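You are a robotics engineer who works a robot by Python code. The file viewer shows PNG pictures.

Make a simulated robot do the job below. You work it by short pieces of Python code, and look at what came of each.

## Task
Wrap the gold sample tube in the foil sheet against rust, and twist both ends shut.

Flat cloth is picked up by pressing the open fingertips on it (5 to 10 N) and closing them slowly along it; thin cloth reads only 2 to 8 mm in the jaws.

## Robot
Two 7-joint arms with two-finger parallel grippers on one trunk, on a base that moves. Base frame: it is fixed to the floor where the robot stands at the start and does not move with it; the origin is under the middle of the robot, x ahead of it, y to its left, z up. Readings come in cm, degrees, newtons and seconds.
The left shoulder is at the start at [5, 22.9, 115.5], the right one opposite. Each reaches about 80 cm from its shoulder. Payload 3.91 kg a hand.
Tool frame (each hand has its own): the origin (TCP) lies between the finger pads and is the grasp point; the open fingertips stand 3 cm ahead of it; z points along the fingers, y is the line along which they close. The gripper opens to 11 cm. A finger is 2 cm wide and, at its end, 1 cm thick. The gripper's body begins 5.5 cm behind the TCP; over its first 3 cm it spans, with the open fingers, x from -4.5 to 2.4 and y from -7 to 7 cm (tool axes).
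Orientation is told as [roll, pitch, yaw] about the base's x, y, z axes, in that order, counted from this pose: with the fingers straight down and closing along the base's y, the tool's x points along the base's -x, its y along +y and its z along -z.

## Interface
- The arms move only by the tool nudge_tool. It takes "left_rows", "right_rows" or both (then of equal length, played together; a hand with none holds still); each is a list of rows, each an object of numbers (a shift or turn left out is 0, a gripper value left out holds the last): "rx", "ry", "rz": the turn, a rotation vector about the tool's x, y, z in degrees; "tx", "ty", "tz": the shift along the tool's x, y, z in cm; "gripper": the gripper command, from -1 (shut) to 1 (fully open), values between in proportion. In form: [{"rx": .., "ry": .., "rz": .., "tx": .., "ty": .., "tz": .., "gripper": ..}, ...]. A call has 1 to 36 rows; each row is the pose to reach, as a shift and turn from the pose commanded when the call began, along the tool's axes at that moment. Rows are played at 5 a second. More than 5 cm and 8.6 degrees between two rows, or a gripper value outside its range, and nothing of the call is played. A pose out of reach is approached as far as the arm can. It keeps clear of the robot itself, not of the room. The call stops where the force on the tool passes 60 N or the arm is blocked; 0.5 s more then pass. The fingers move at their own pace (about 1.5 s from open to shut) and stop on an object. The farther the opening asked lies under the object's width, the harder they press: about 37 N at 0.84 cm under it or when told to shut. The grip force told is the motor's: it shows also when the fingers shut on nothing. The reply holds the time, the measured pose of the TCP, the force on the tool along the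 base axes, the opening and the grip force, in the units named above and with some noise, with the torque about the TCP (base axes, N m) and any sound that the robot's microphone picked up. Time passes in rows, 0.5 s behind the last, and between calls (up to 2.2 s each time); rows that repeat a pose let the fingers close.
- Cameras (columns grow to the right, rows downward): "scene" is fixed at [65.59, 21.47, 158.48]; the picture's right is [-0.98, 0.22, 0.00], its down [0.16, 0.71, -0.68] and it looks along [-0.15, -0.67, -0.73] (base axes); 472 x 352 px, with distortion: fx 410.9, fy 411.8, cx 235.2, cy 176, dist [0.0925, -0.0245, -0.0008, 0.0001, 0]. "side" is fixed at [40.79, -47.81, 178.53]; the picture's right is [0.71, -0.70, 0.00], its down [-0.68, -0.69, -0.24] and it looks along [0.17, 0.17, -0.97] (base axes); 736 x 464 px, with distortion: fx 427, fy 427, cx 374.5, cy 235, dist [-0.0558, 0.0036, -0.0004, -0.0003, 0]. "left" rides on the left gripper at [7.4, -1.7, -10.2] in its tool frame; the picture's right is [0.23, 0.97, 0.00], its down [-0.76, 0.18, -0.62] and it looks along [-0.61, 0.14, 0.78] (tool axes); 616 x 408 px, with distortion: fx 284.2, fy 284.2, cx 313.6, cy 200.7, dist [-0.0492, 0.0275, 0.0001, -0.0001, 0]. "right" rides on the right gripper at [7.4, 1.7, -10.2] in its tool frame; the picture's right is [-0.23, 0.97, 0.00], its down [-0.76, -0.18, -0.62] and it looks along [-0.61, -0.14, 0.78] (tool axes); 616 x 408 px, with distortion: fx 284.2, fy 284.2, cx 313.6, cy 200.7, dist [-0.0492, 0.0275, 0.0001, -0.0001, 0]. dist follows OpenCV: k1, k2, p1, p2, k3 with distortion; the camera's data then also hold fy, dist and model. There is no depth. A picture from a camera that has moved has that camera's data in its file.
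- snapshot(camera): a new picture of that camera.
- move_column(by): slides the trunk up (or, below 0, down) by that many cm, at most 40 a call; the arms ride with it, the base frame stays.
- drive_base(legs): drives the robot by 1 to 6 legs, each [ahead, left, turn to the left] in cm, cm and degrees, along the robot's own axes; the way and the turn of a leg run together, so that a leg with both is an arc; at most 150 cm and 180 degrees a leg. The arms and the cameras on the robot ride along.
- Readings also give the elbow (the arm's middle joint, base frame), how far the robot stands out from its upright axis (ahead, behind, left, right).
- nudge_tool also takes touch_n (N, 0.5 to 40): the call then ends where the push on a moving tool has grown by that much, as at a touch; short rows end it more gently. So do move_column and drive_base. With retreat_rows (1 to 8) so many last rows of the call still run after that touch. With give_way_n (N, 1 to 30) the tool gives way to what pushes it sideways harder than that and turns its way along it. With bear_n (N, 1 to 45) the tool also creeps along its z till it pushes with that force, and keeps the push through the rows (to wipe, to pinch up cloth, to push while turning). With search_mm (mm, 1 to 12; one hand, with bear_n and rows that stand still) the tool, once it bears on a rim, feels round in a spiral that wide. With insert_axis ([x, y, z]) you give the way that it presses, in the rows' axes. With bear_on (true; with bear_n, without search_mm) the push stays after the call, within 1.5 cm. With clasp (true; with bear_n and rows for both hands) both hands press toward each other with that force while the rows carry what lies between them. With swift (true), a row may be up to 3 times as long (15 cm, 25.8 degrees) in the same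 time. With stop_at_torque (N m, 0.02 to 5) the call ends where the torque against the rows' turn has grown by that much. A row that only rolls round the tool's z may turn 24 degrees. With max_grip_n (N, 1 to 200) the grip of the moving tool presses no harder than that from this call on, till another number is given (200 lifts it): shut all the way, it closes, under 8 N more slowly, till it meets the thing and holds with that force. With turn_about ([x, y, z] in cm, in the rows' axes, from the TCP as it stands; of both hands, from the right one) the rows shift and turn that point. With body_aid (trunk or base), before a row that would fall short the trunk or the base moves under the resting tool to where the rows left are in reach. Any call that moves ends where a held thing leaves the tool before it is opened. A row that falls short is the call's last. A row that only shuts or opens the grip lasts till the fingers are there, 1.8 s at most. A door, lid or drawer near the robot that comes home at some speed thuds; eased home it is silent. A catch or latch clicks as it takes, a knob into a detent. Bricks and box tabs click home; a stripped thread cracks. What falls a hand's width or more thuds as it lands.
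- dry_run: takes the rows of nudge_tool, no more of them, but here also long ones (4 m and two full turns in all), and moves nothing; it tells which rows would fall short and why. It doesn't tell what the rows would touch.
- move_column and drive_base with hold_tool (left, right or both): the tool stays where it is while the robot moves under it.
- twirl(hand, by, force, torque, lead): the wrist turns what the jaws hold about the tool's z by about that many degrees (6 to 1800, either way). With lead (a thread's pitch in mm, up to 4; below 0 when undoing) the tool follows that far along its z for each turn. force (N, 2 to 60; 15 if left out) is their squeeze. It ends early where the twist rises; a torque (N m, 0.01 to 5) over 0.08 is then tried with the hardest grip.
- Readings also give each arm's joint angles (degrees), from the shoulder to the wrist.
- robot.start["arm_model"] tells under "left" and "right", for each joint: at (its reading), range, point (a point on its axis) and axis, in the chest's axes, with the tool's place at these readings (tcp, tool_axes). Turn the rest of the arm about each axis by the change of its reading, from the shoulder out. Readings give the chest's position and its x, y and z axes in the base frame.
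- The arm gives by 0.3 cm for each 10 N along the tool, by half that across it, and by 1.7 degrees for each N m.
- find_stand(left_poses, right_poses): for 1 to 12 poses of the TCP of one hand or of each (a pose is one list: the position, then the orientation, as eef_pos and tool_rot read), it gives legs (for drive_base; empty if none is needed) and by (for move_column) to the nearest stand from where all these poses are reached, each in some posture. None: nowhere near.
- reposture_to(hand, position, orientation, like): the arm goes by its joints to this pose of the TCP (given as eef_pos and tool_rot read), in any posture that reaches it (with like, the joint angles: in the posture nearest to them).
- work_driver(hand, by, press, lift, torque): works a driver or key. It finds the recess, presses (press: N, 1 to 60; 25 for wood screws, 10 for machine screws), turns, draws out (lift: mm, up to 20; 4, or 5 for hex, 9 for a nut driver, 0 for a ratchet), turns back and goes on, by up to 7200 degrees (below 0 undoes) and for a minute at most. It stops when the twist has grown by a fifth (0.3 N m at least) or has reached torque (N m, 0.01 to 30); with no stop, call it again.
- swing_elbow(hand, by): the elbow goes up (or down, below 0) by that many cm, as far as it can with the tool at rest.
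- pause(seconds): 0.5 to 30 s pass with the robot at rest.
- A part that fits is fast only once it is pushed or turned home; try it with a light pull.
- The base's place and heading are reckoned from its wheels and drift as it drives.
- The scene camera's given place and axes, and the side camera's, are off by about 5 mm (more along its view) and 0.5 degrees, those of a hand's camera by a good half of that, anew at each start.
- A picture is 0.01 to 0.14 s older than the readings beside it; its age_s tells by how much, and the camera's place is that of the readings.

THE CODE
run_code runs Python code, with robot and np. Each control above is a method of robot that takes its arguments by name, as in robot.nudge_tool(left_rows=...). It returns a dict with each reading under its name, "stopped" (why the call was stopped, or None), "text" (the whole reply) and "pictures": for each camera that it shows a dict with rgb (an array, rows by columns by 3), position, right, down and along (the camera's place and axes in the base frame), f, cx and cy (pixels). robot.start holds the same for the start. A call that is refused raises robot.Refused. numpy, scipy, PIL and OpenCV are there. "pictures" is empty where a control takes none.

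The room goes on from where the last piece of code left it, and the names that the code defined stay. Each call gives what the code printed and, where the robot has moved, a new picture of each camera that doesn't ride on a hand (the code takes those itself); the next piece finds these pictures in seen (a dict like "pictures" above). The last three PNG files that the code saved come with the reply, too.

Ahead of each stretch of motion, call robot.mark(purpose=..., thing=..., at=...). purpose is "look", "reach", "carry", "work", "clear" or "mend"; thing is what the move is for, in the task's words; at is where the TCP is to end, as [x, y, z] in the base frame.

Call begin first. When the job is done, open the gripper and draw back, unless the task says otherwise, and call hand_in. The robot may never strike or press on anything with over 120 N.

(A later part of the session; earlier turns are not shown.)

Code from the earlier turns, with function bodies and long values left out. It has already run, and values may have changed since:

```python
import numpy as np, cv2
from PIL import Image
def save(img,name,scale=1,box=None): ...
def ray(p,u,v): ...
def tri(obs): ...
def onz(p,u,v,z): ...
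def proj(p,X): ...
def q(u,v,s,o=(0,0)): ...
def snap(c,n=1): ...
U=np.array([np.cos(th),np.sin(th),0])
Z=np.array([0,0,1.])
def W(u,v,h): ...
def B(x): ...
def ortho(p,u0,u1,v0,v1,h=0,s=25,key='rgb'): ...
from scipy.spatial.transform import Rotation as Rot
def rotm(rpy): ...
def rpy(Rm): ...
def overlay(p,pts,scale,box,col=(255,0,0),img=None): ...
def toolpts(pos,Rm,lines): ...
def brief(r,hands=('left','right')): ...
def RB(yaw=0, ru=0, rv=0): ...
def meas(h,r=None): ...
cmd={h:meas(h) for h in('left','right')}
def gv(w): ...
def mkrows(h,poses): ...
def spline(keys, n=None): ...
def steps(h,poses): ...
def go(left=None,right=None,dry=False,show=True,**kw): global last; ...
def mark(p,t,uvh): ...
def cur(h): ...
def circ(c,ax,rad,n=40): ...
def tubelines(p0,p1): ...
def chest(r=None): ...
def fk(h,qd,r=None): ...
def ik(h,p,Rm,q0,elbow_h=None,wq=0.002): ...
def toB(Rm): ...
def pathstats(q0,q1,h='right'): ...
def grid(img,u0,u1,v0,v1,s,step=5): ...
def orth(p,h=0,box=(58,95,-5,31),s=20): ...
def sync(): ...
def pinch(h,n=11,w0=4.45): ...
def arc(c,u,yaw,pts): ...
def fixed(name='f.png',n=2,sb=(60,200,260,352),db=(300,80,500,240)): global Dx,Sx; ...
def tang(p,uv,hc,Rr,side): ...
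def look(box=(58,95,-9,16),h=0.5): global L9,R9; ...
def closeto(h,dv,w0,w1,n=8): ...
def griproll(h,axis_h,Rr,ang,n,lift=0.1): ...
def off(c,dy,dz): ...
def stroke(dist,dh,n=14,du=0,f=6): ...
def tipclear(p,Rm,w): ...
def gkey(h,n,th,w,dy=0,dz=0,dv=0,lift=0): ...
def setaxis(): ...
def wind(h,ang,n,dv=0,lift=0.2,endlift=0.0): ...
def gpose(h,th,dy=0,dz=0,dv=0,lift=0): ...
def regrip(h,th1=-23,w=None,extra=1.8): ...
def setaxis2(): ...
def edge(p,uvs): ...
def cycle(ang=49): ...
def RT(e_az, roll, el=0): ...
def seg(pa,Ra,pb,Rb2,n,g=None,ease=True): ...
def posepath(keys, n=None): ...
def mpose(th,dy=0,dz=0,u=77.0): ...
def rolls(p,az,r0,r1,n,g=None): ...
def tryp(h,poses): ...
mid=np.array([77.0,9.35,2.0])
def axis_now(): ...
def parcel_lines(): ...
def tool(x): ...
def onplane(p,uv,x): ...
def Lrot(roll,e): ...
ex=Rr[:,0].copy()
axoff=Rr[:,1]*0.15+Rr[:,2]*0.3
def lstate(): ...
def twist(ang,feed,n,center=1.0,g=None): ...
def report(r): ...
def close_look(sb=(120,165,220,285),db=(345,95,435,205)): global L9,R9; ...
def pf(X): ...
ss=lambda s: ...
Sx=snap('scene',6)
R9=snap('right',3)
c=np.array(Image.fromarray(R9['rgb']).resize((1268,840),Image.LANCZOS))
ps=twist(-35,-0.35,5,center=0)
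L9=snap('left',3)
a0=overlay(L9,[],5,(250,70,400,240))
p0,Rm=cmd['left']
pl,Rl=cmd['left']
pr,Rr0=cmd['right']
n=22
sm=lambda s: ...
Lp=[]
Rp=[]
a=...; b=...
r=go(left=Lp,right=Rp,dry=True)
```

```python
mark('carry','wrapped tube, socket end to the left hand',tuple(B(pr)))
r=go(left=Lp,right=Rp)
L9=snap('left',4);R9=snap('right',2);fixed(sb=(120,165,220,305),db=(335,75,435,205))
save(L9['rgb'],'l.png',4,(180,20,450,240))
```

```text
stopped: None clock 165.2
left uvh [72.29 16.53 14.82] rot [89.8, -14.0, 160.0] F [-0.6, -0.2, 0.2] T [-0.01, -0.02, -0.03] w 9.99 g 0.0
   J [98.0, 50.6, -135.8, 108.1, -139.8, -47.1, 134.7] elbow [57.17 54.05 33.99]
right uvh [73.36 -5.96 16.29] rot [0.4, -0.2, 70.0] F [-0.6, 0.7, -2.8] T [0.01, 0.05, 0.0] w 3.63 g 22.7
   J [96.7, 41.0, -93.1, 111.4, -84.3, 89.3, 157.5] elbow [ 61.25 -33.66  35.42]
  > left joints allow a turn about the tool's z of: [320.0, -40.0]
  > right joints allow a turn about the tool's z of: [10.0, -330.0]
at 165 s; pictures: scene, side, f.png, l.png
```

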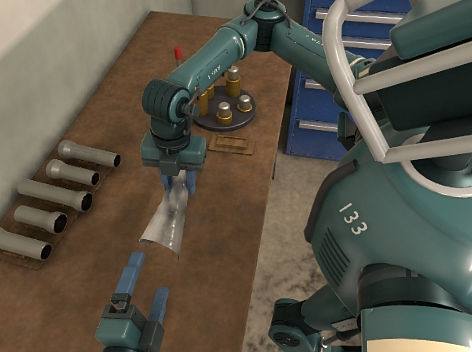

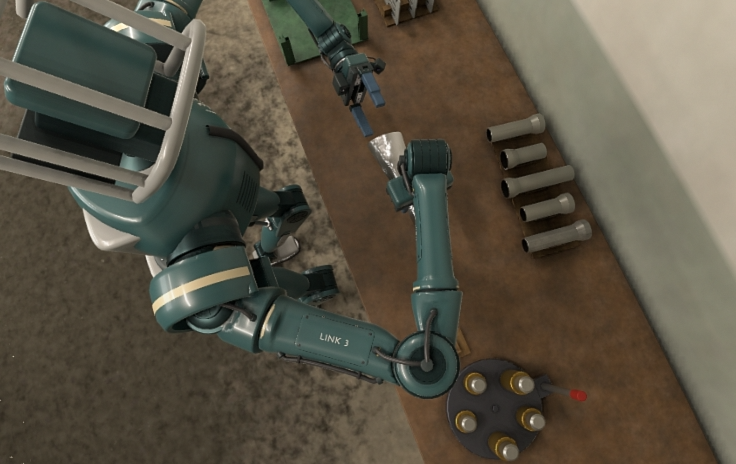

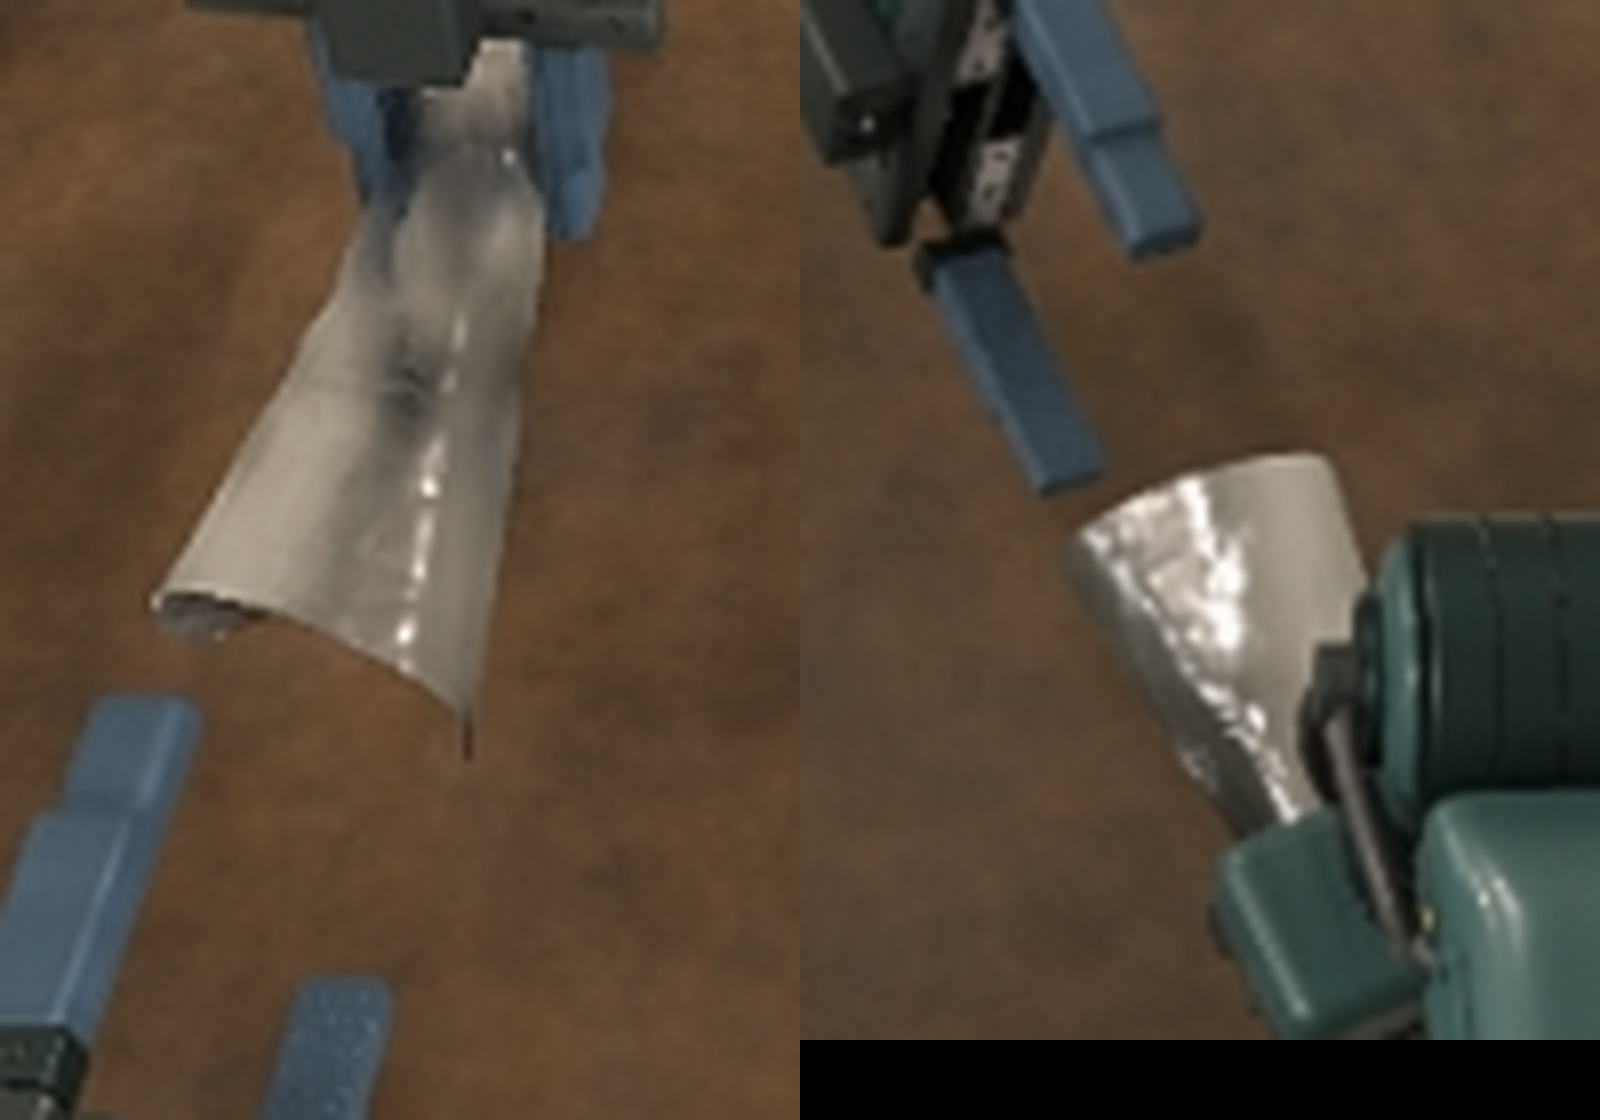

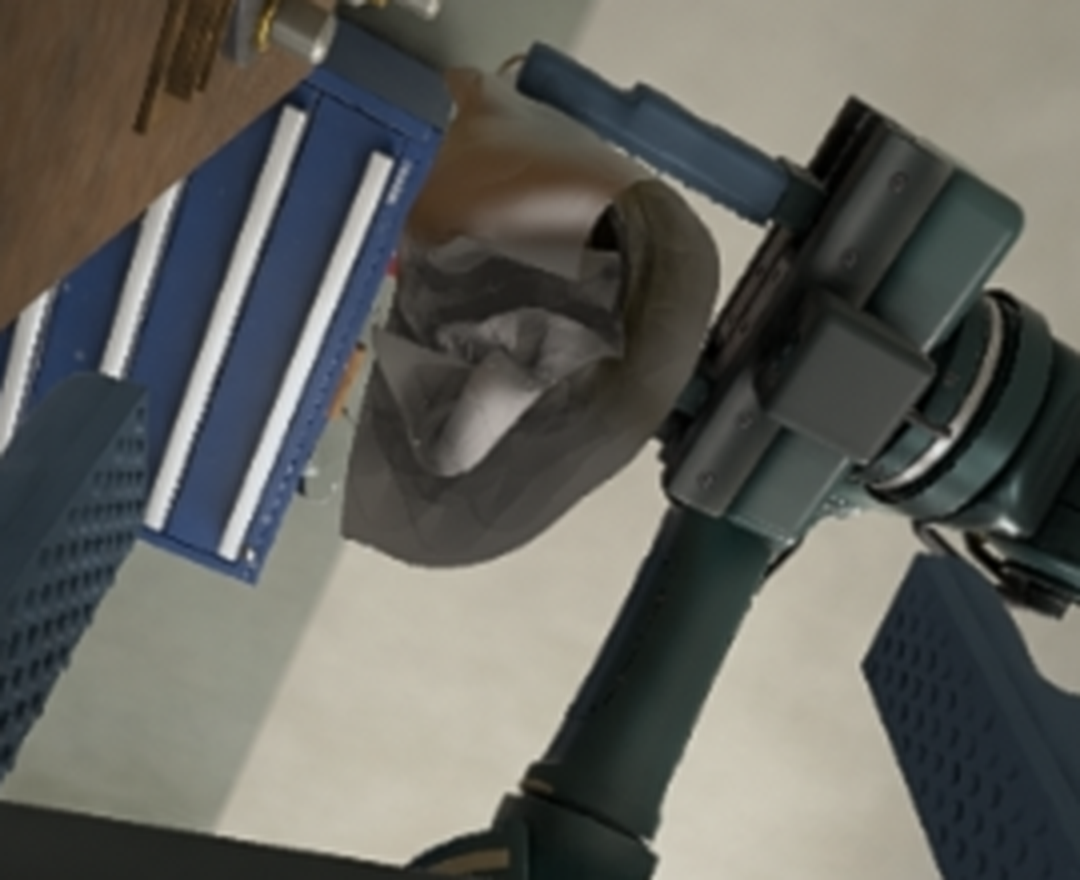

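```python
c0,Rr=axis_now();ex=-Rr[:,0];print(ex,lstate(),axoff)
L9=snap('left',16)
box=(255,45,370,170)
im=L9['f32'][box[1]:box[3],box[0]:box[2]]
en=np.clip((im-15)/(150-15),0,1)**0.9*255
a=np.array(Image.fromarray(en.astype(np.uint8)).resize((115*8,125*8),Image.BICUBIC))
ln=[circ(c0+axoff+ex*8.85,ex,2.33),circ(c0+axoff+ex*15.8,ex,2.33)]+[[c0+axoff+ex*x] for x in (8.85,10,11,12,13,14,15,15.8)]
b=overlay(L9,ln,8,box,img=a.copy())
Image.fromarray(np.hstack([a,b])).save('a.png')
Sx=snap('scene',8);Dx=snap('side',8)
Image.fromarray(np.hstack([overlay(Sx,ln,10,(130,180,200,270)),overlay(Dx,ln,15,(355,120,415,180))])).save('b.png')
```

```text
[0.34 0.94 0.  ] [-22.59  -0.06   0.31] [ 0.14 -0.05 -0.3 ]
at 165 s; pictures: a.png, b.png
```

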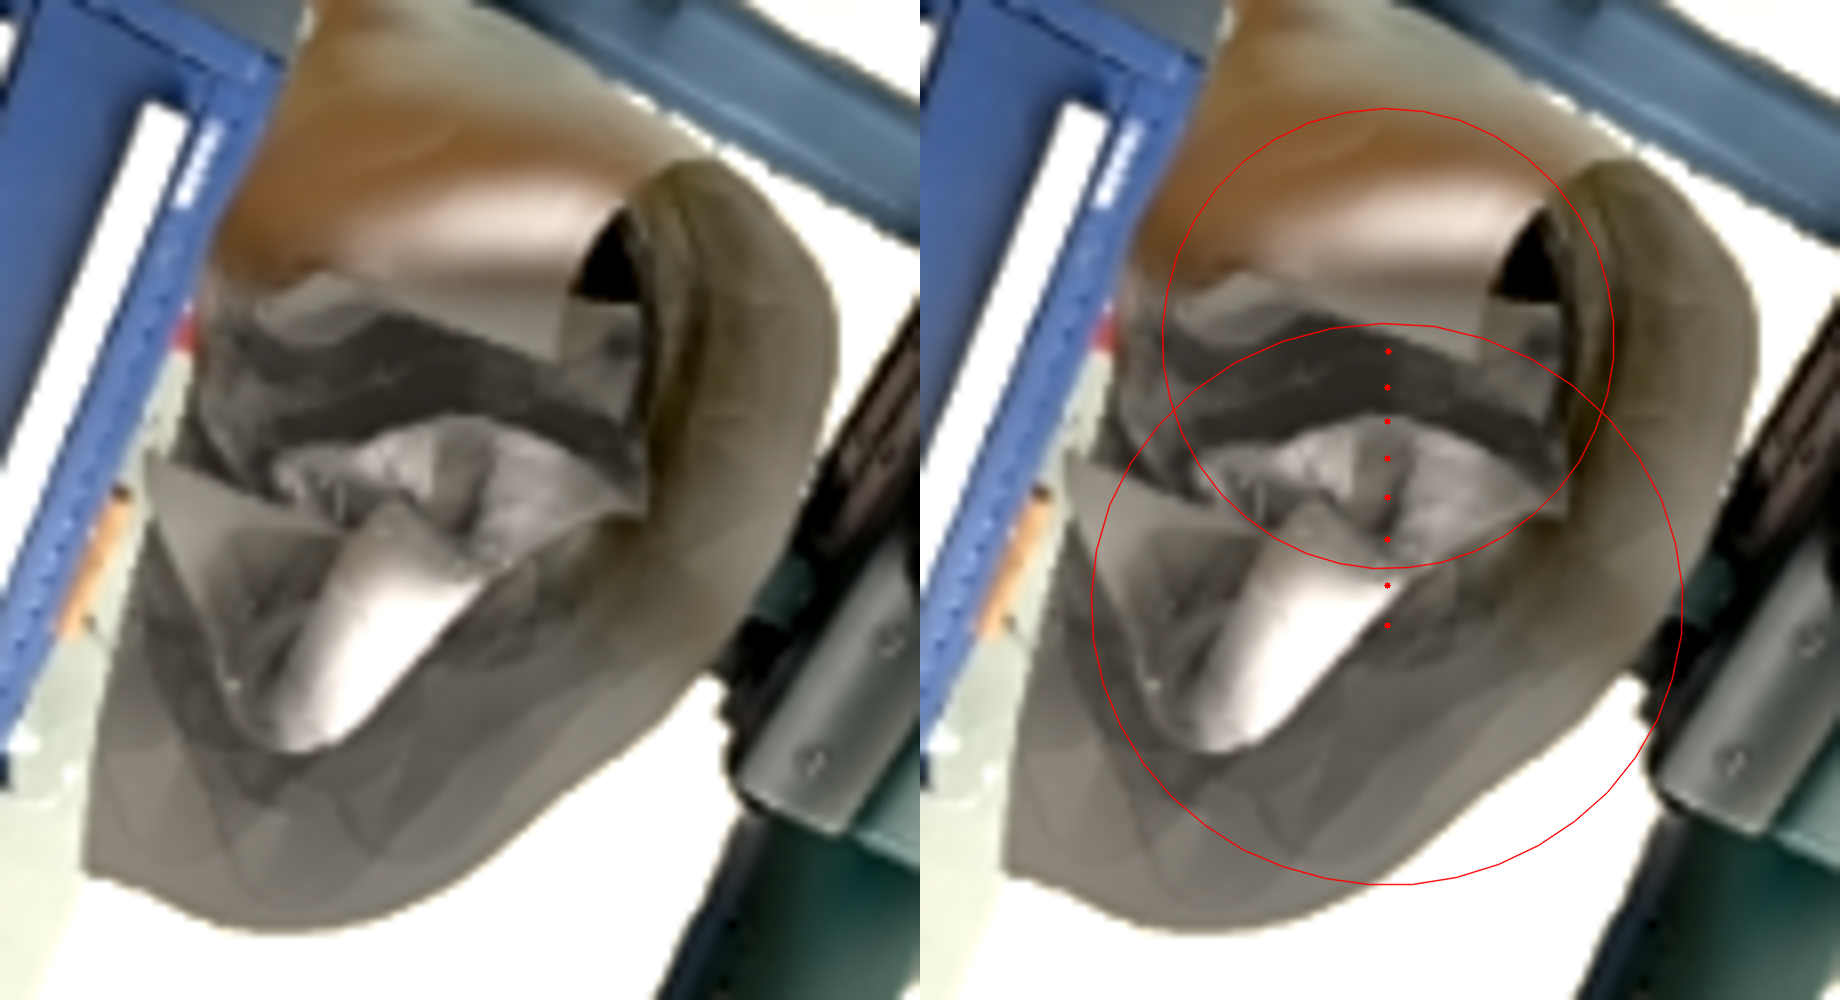

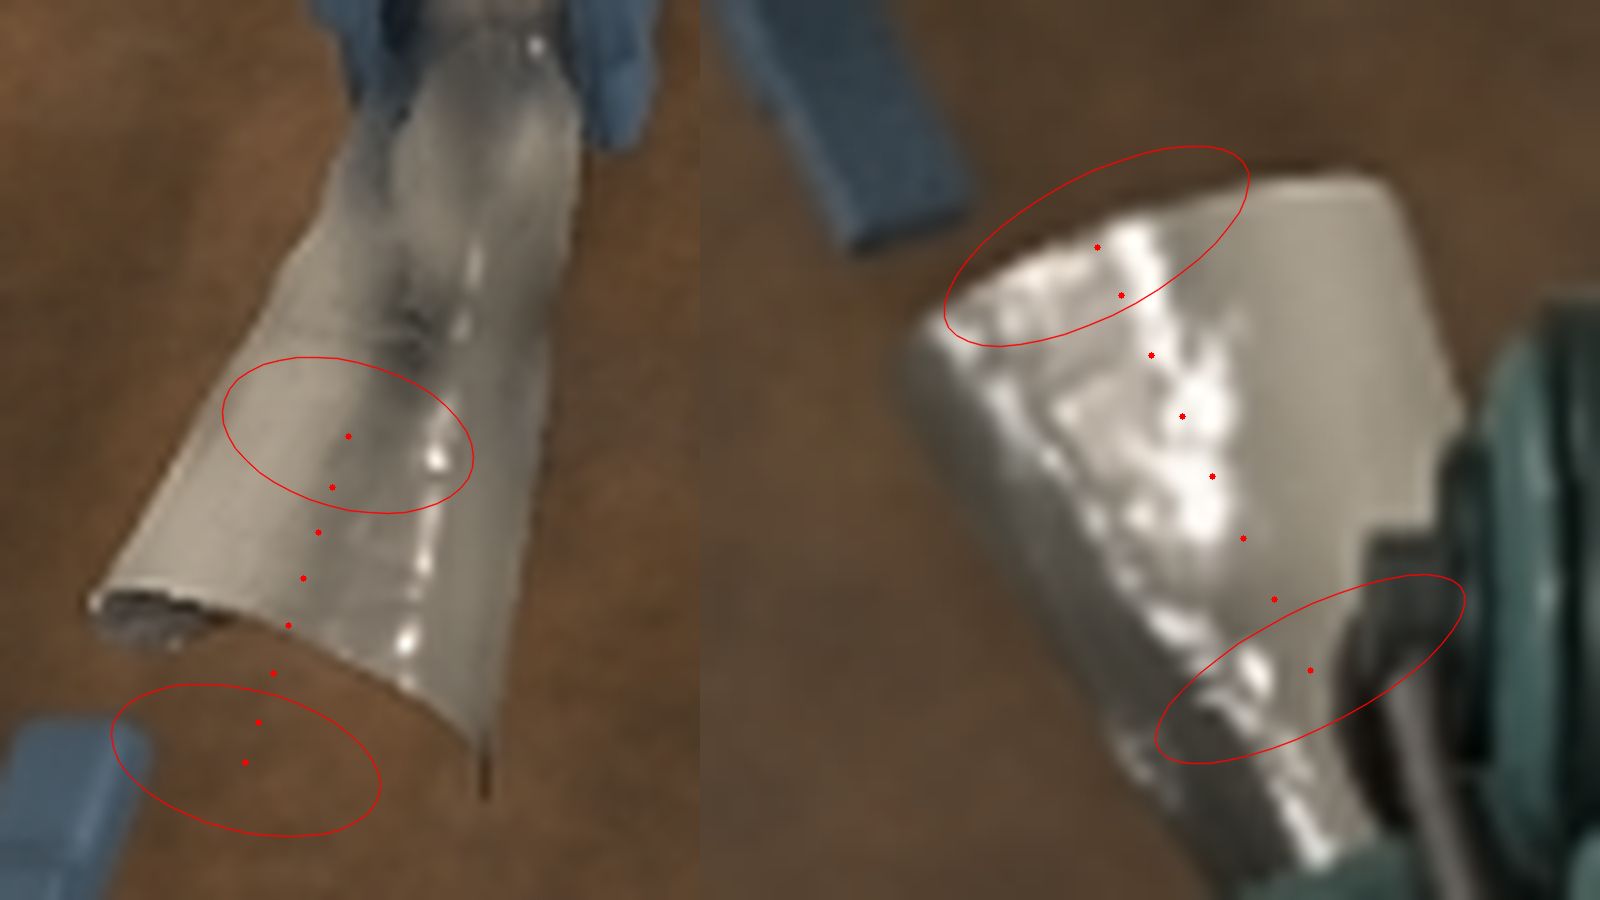

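```python
import matplotlib
matplotlib.use('Agg');import matplotlib.pyplot as plt
ey=np.cross(Z,ex);ey/=np.linalg.norm(ey);ez=np.cross(ex,ey)
if ey@U<0: ey=-ey
PF=np.stack([ex,ey,ez],1)   # (out along ear, +u side, up)
cA=c0+axoff
def pf(X): return np.round((np.array(X)-cA)@PF,2)
def onx(p,uv,x):
    o,d=ray(p,*uv);t=(x-(o-cA)@ex)/(d@ex);return o+d*t
print('cam',pf(L9['position']))
arch=[(85,870),(180,915),(300,935),(420,905),(560,800),(700,675),(790,520),(840,340),(800,240),(730,175),(685,160),(630,205)]
inner=[(640,290),(645,510),(560,525),(480,585),(400,670),(300,752),(230,700),(150,460),(290,505),(400,500)]
mid=[(570,290),(330,275),(255,320),(205,400),(260,480)]
cols=[(255,0,0),(0,255,0),(0,160,255)]
a=overlay(Sx,[],10,(130,180,200,270));b=overlay(Dx,[],15,(355,120,415,180))
for x,col in zip((15.5,13.5,11.5),cols):
    for nm,pts in(('arch',arch),('inner',inner),('mid',mid)):
        P=[onx(L9,q(u,v,8,box[:2]),x) for u,v in pts]
        if nm=='arch' and x!=15.5: continue
        print(x,nm,[tuple(float(t) for t in np.round(pf(X)[1:],1)) for X in P])
        a=overlay(Sx,[P],10,(130,180,200,270),col,a);b=overlay(Dx,[P],15,(355,120,415,180),col,b)
Image.fromarray(np.hstack([a,b])).save('b.png')
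```

```text
Traceback (most recent call last):
  File "code83", line 1, in <module>
    import matplotlib
ModuleNotFoundError: No module named 'matplotlib'
at 165 s; pictures: none, as the robot has not moved
```

```python
ey=np.cross(Z,ex);ey/=np.linalg.norm(ey);ez=np.cross(ex,ey)
if ey@U<0: ey=-ey
PF=np.stack([ex,ey,ez],1)   # (out along ear, +u side, up)
cA=c0+axoff
def pf(X): return np.round((np.array(X)-cA)@PF,2)
def onx(p,uv,x):
    o,d=ray(p,*uv);t=(x-(o-cA)@ex)/(d@ex);return o+d*t
print('cam',pf(L9['position']),ez)
arch=[(85,870),(180,915),(300,935),(420,905),(560,800),(700,675),(790,520),(840,340),(800,240),(730,175),(685,160),(630,205)]
inner=[(640,290),(645,510),(560,525),(480,585),(400,670),(300,752),(230,700),(150,460),(290,505),(400,500)]
mid=[(570,290),(330,275),(255,320),(205,400),(260,480)]
cols=[(255,0,0),(0,255,0),(0,160,255)]
a=overlay(Sx,[],10,(130,180,200,270));b=overlay(Dx,[],15,(355,120,415,180))
for x,col in zip((15.5,13.5,11.5),cols):
    for nm,pts in(('arch',arch),('inner',inner),('mid',mid)):
        P=[onx(L9,q(u,v,8,box[:2]),x) for u,v in pts]
        if nm=='arch' and x!=15.5: continue
        print(x,nm,[tuple(float(t) for t in np.round(pf(X)[1:],1)) for X in P])
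        a=overlay(Sx,[P],10,(130,180,200,270),col,a);b=overlay(Dx,[P],15,(355,120,415,180),col,b)
Image.fromarray(np.hstack([a,b])).save('b.png')
```

```text
cam [32.83  6.55 -3.29] [-0. -0.  1.]
15.5 arch [(-3.6, -1.9), (-3.6, -1.0), (-3.4, 0.0), (-2.6, 0.9), (-1.2, 1.5), (0.4, 2.0), (1.8, 1.9), (3.2, 1.5), (3.6, 0.9), (3.8, 0.2), (3.7, -0.1), (3.3, -0.3)]
15.5 inner [(2.8, 0.0), (1.4, 0.9), (1.0, 0.3), (0.2, -0.0), (-0.7, -0.2), (-1.7, -0.7), (-1.6, -1.4), (-0.0, -2.7), (0.1, -1.6), (0.6, -0.9)]
15.5 mid [(2.6, -0.4), (1.8, -2.1), (1.3, -2.4), (0.6, -2.5), (0.2, -1.9)]
13.5 inner [(2.4, 0.4), (0.8, 1.4), (0.3, 0.8), (-0.5, 0.4), (-1.5, 0.1), (-2.7, -0.4), (-2.5, -1.2), (-0.8, -2.6), (-0.6, -1.4), (-0.1, -0.6)]
13.5 mid [(2.1, -0.1), (1.3, -1.9), (0.7, -2.3), (-0.1, -2.4), (-0.5, -1.7)]
11.5 inner [(1.9, 0.8), (0.2, 1.8), (-0.3, 1.2), (-1.2, 0.8), (-2.4, 0.4), (-3.6, -0.1), (-3.4, -0.9), (-1.5, -2.6), (-1.3, -1.2), (-0.8, -0.3)]
11.5 mid [(1.6, 0.2), (0.8, -1.8), (0.1, -2.2), (-0.8, -2.3), (-1.2, -1.6)]
at 165 s; pictures: b.png
```

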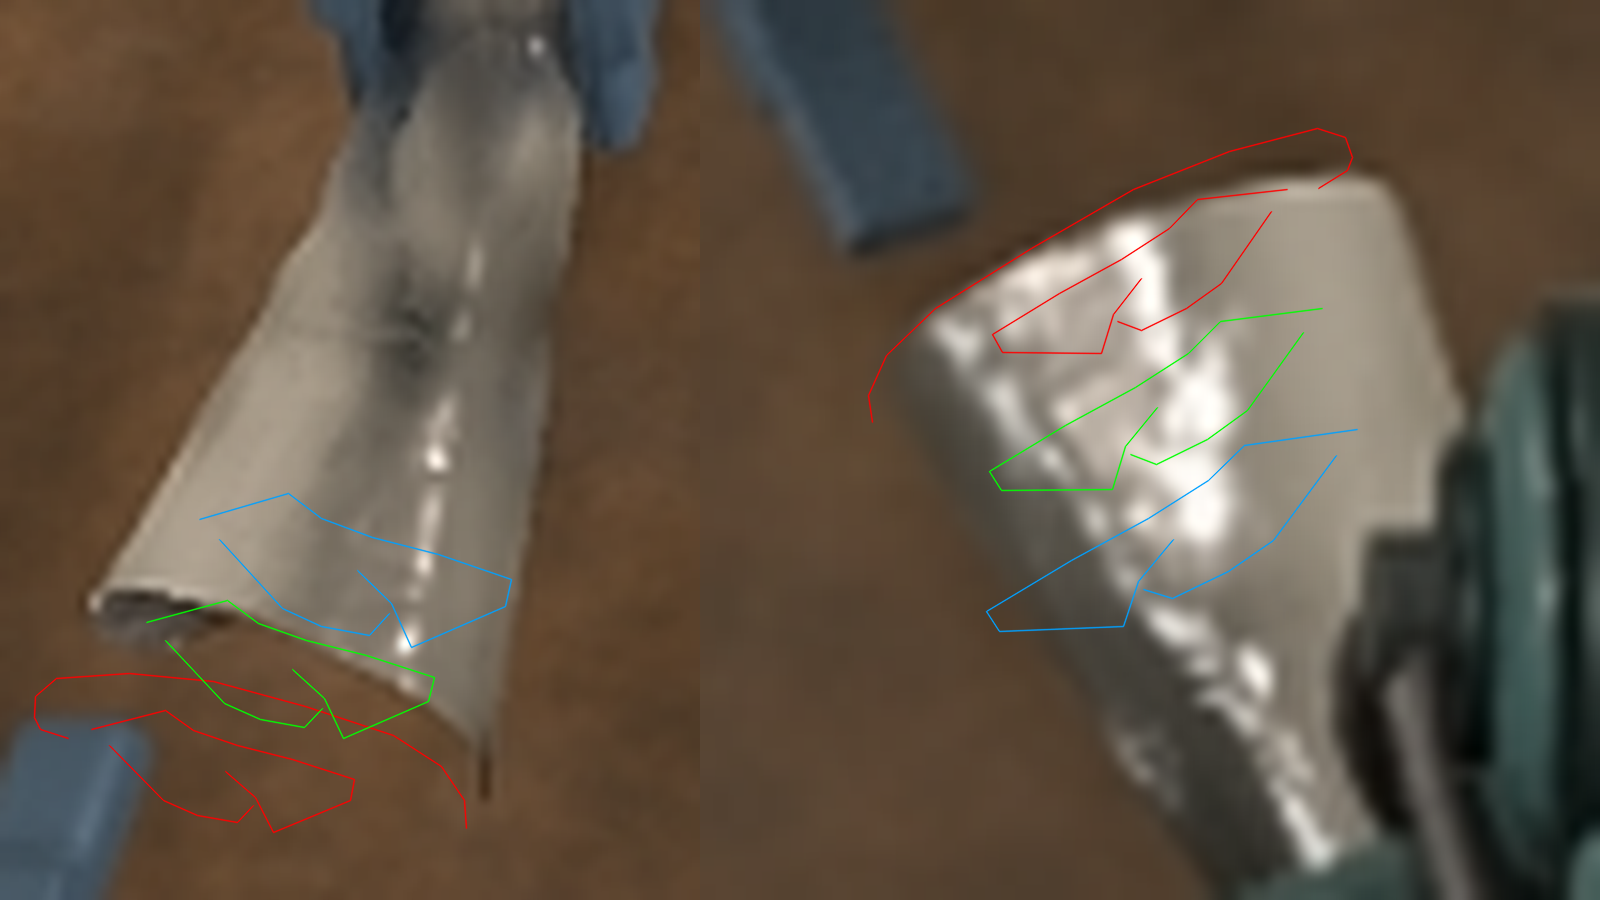

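```python
pl,Rl=cmd['left']
Rg=Lrot(8,ex);print('closing dir',np.round(PF.T@Rg[:,1],2))
pg=cA+ex*14.15+ez*0.15
n=14
rv=Rot.from_matrix(Rl.T@Rg).as_rotvec();print(np.degrees(rv))
ps=[]
for i in range(1,n+1):
    s=i/n;b=0.5*s+0.5*sm(s)
    ps.append((pl+(pg-pl)*sm(s),Rl@Rot.from_rotvec(rv*b).as_matrix(),gv(10.6)))
print(steps('left',ps));t=tryp('left',ps);print(t)
if t.startswith('every'):
    mark('reach','socket end of the foil',tuple(B(pg)))
    r=go(left=ps);report(r)
    L9=snap('left',4);fixed(sb=(120,165,220,305),db=(335,75,435,205))
    save(L9['rgb'],'l.png',4,(160,20,470,250))
```

```text
closing dir [-0.   -0.99 -0.14]
[  0.14   0.25 111.9 ]
(np.float64(0.9), np.float64(9.95))
every row is in reach
Traceback (most recent call last):
  File "code85", line 13, in <module>
    r=go(left=ps);report(r)
  File "code10", line 53, in go
    r=robot.nudge_tool(**a,**kw);last=r
Refused: row 5 steps farther than a row can; nothing moved
at 165 s; pictures: scene, side
```

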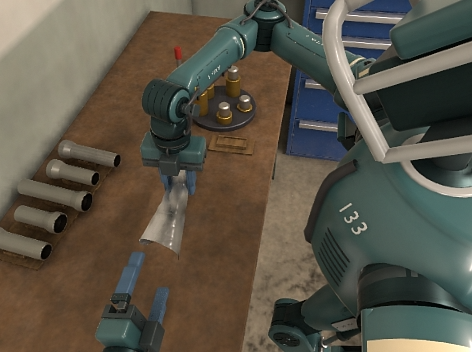

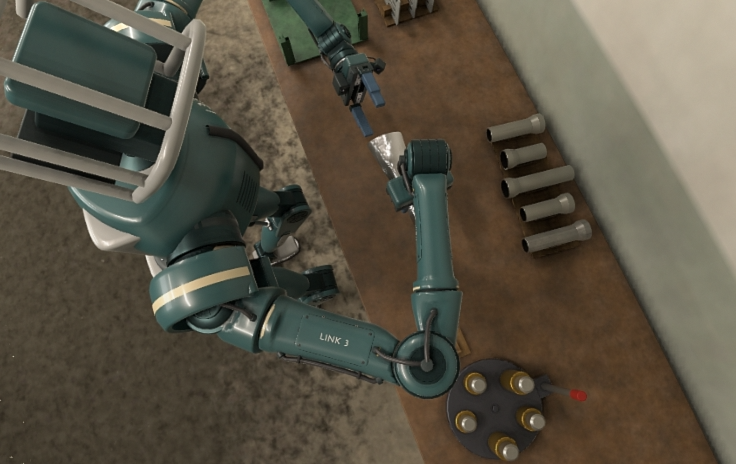

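```python
n=17;ps=[]
for i in range(1,n+1):
    s=i/n;b=0.5*s+0.5*sm(s)
    ps.append((pl+(pg-pl)*sm(s),Rl@Rot.from_rotvec(rv*b).as_matrix(),gv(10.6)))
print(steps('left',ps))
mark('reach','socket end of the foil',tuple(B(pg)))
r=go(left=ps);report(r)
L9=snap('left',4);fixed(sb=(120,165,220,305),db=(335,75,435,205))
save(L9['rgb'],'l.png',4,(160,20,470,250))
```

```text
(np.float64(0.74), np.float64(8.22))
stopped: None clock 168.9
left uvh [73.01  8.1  14.96] rot [-88.9, 81.8, -18.7] F [0.3, -0.3, 0.9] T [0.02, -0.03, 0.0] w 10.55 g 0.1
   J [80.8, 43.8, -113.0, 106.8, -144.7, -31.4, 26.0] elbow [60.14 51.12 28.62]
  > left joints allow a turn about the tool's z of: [210.0, -170.0]
pull on left 0.2 lat 1.0 torque -0.021 | pull on right 0.4 T -0.007 | left in parcel frame [-14.15  -0.23   0.15] w 10.55
at 169 s; pictures: scene, side, f.png, l.png
```

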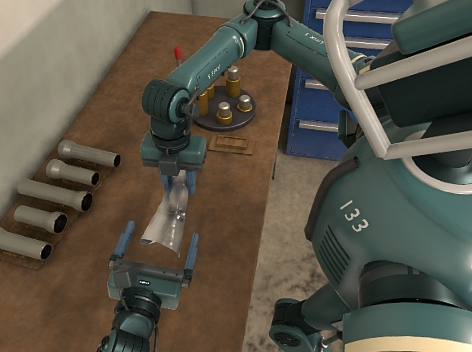

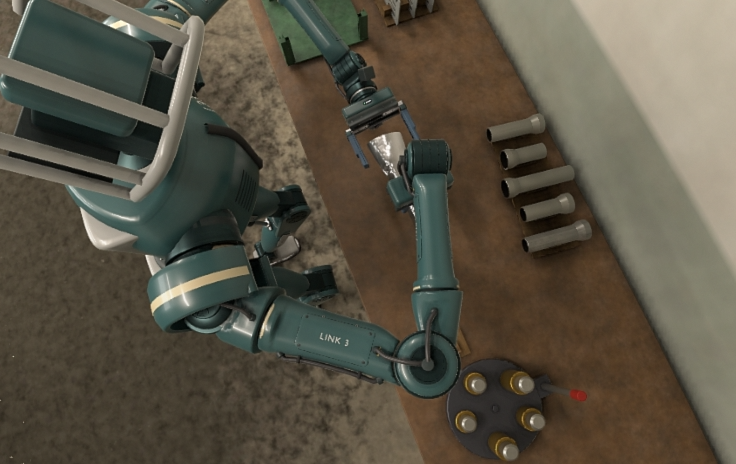

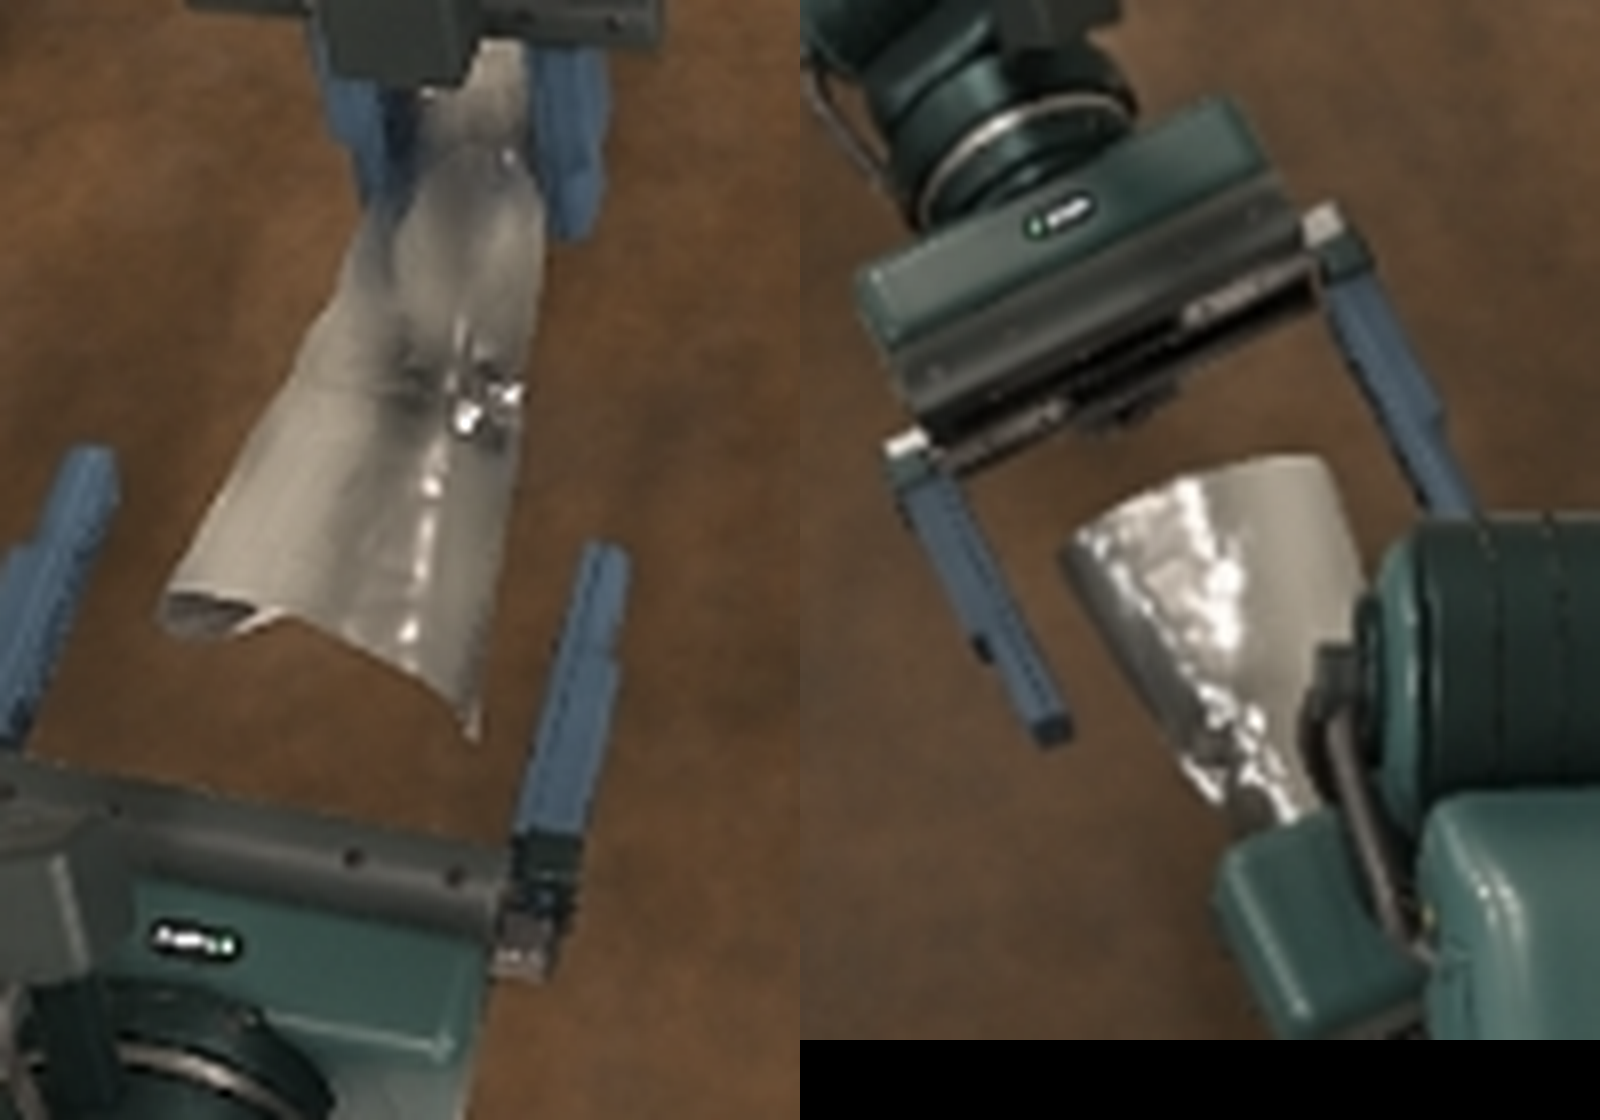

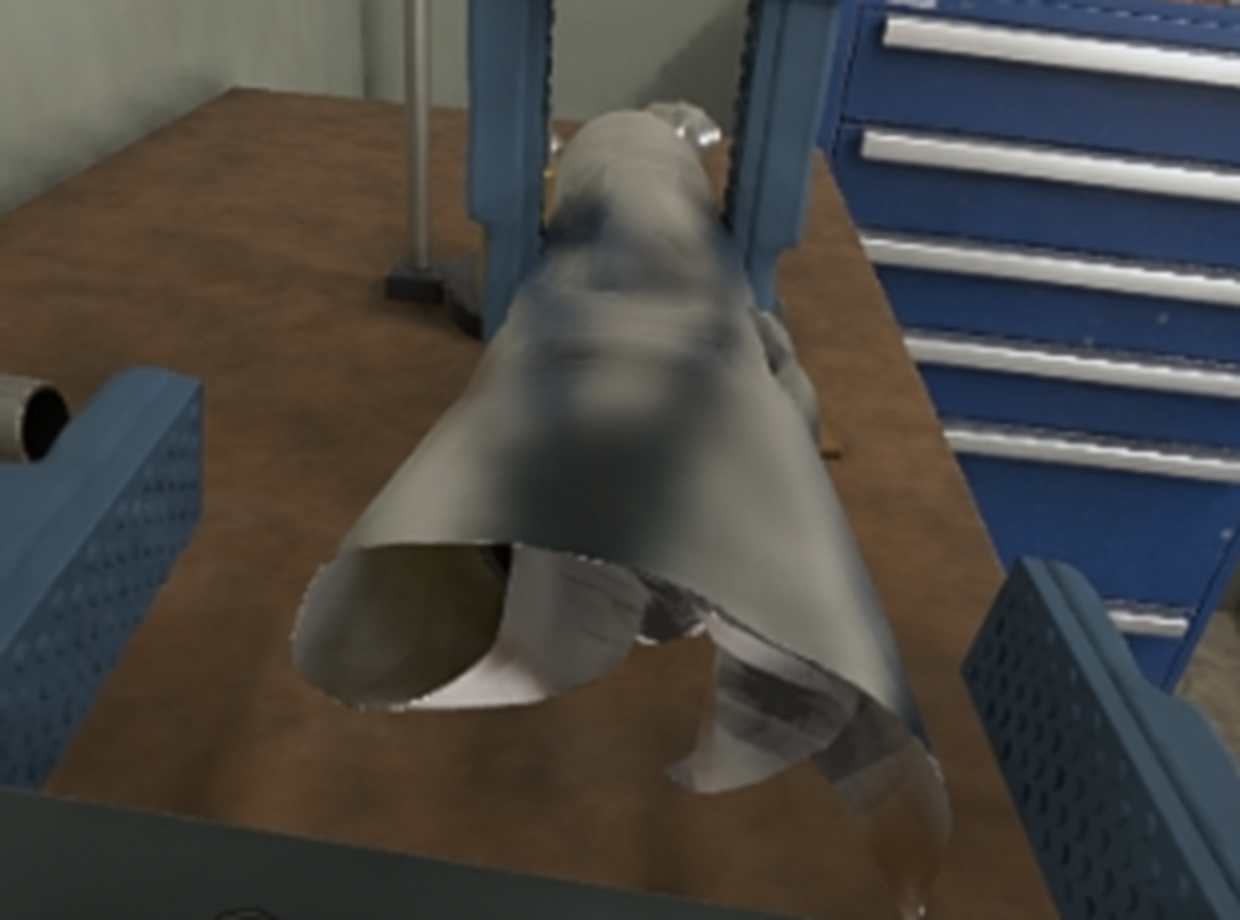

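```python
L9=snap('left',12);Sx=snap('scene',8);Dx=snap('side',8)
box=(220,70,410,260)
im=L9['f32'][box[1]:box[3],box[0]:box[2]]
en=np.clip((im-15)/(190-15),0,1)**0.9*255
a=np.array(Image.fromarray(en.astype(np.uint8)).resize((190*6,190*6),Image.BICUBIC))
Image.fromarray(a).save('a.png')
Image.fromarray(np.hstack([overlay(Sx,[],10,(130,180,200,270)),overlay(Dx,[],15,(355,120,415,180))])).save('b.png')
for nm,uv in dict(crease=(295,640),low=(520,700),mid=(660,640),incorner=(680,780),corner=(915,915)).items():
    print(nm,[tuple(float(t) for t in np.round(pf(onx(L9,q(*uv,4,(160,20)),x)),1)) for x in (12,13,14,15)])
```

```text
crease [(12.0, 4.1, -0.8), (13.0, 3.8, -0.1), (14.0, 3.5, 0.6), (15.0, 3.2, 1.3)]
low [(12.0, 1.1, -1.6), (13.0, 1.0, -0.8), (14.0, 1.0, -0.0), (15.0, 1.0, 0.7)]
mid [(12.0, -0.7, -0.4), (13.0, -0.6, 0.3), (14.0, -0.5, 0.9), (15.0, -0.4, 1.6)]
incorner [(12.0, -1.3, -2.8), (13.0, -1.1, -1.9), (14.0, -1.0, -1.1), (15.0, -0.8, -0.2)]
corner [(12.0, -5.4, -5.3), (13.0, -4.9, -4.2), (14.0, -4.4, -3.2), (15.0, -3.9, -2.1)]
at 169 s; pictures: a.png, b.png
```

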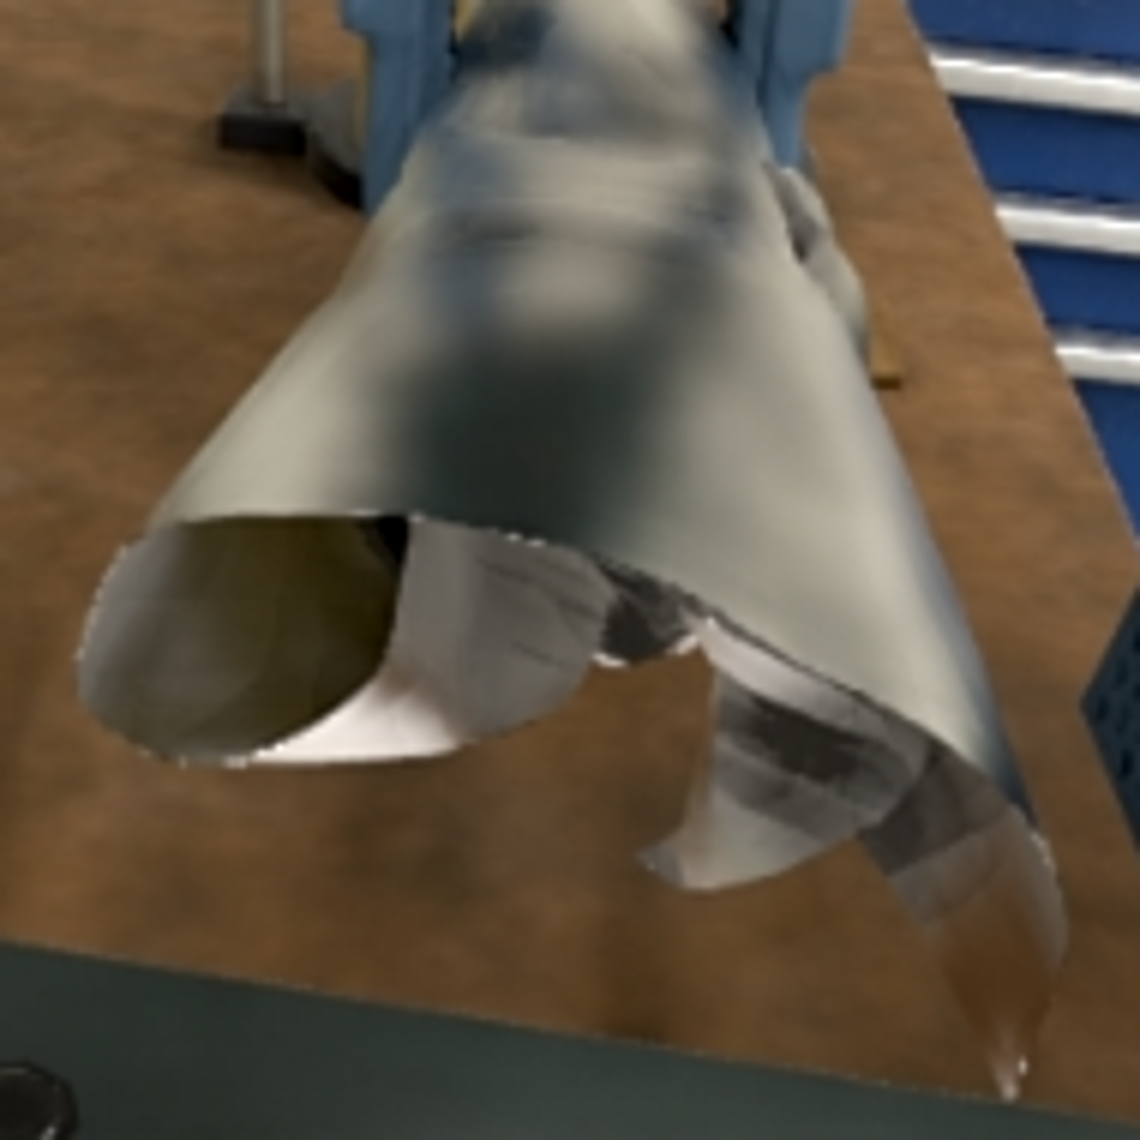

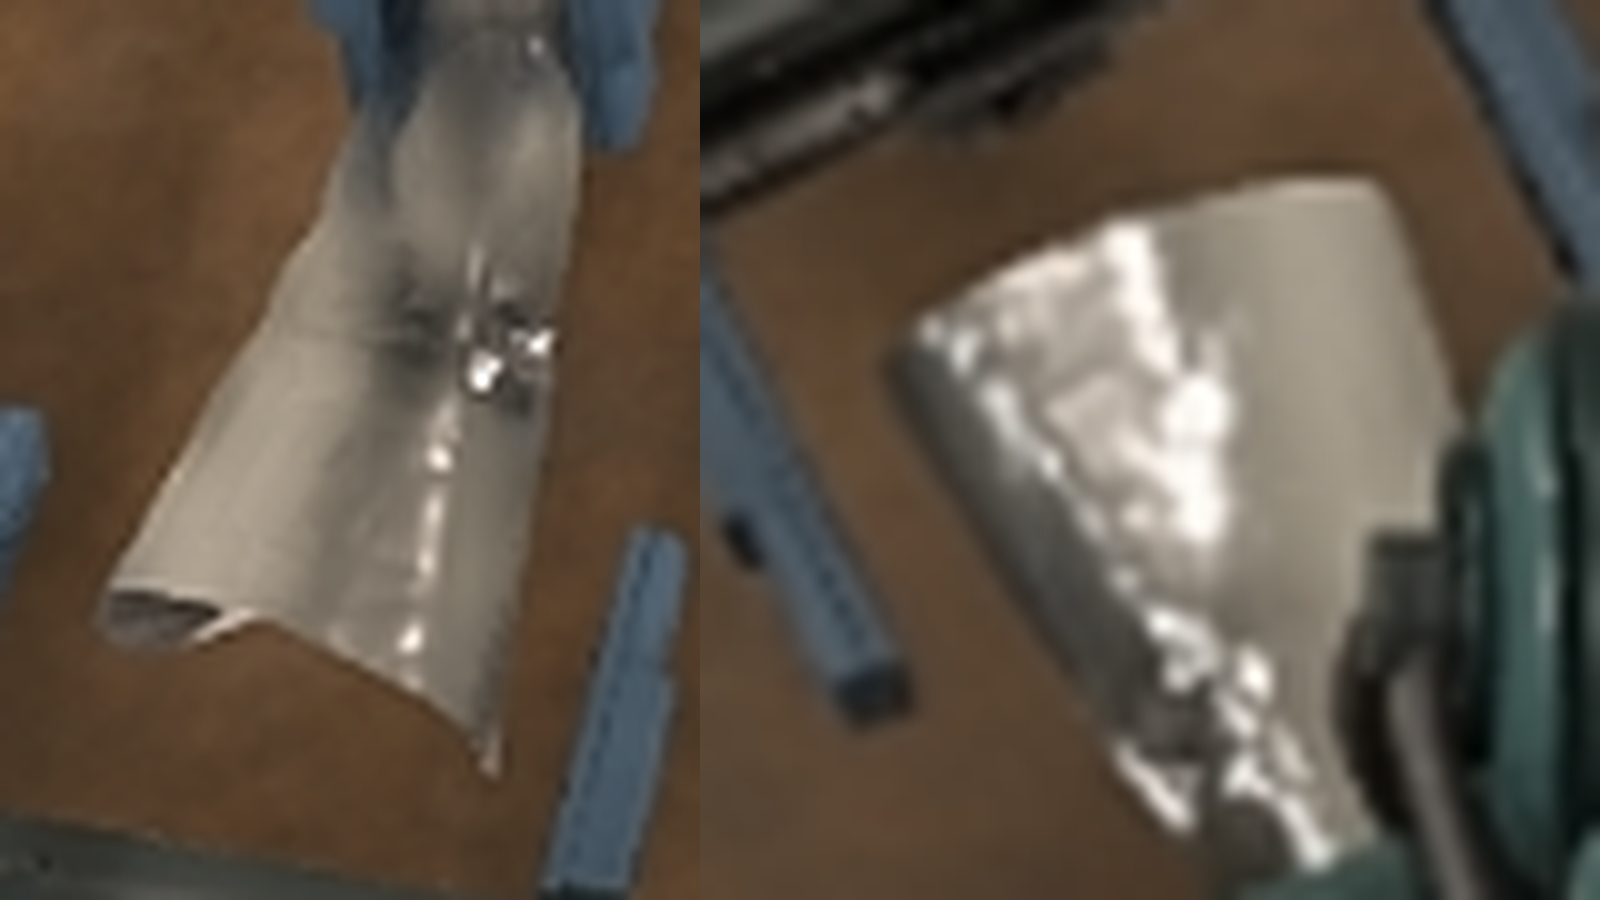

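```python
p0,Rm=cmd['left']
mark('work','twist the socket end of the foil shut',tuple(B(p0)))
r=go(left=[(p0,Rm,-1.0)],max_grip_n=40);report(r)
L9=snap('left',4);fixed(sb=(120,165,220,305),db=(335,75,435,205))
save(L9['rgb'],'l.png',5,(220,20,410,250))
```

```text
stopped: None clock 171.3
left uvh [72.68  8.13 14.97] rot [-88.8, 82.0, -18.7] F [-0.3, -1.3, -0.4] T [0.0, 0.0, 0.02] w 0.18 g 36.8
   J [80.7, 43.8, -113.0, 106.7, -144.8, -31.5, 26.1] elbow [60.14 51.12 28.62]
  > left joints allow a turn about the tool's z of: [210.0, -170.0]
pull on left 1.3 lat 0.4 torque 0.0 | pull on right 2.1 T 0.054 | left in parcel frame [-14.08  -0.28   0.14] w 0.18
at 171 s; pictures: scene, side, f.png, l.png
```

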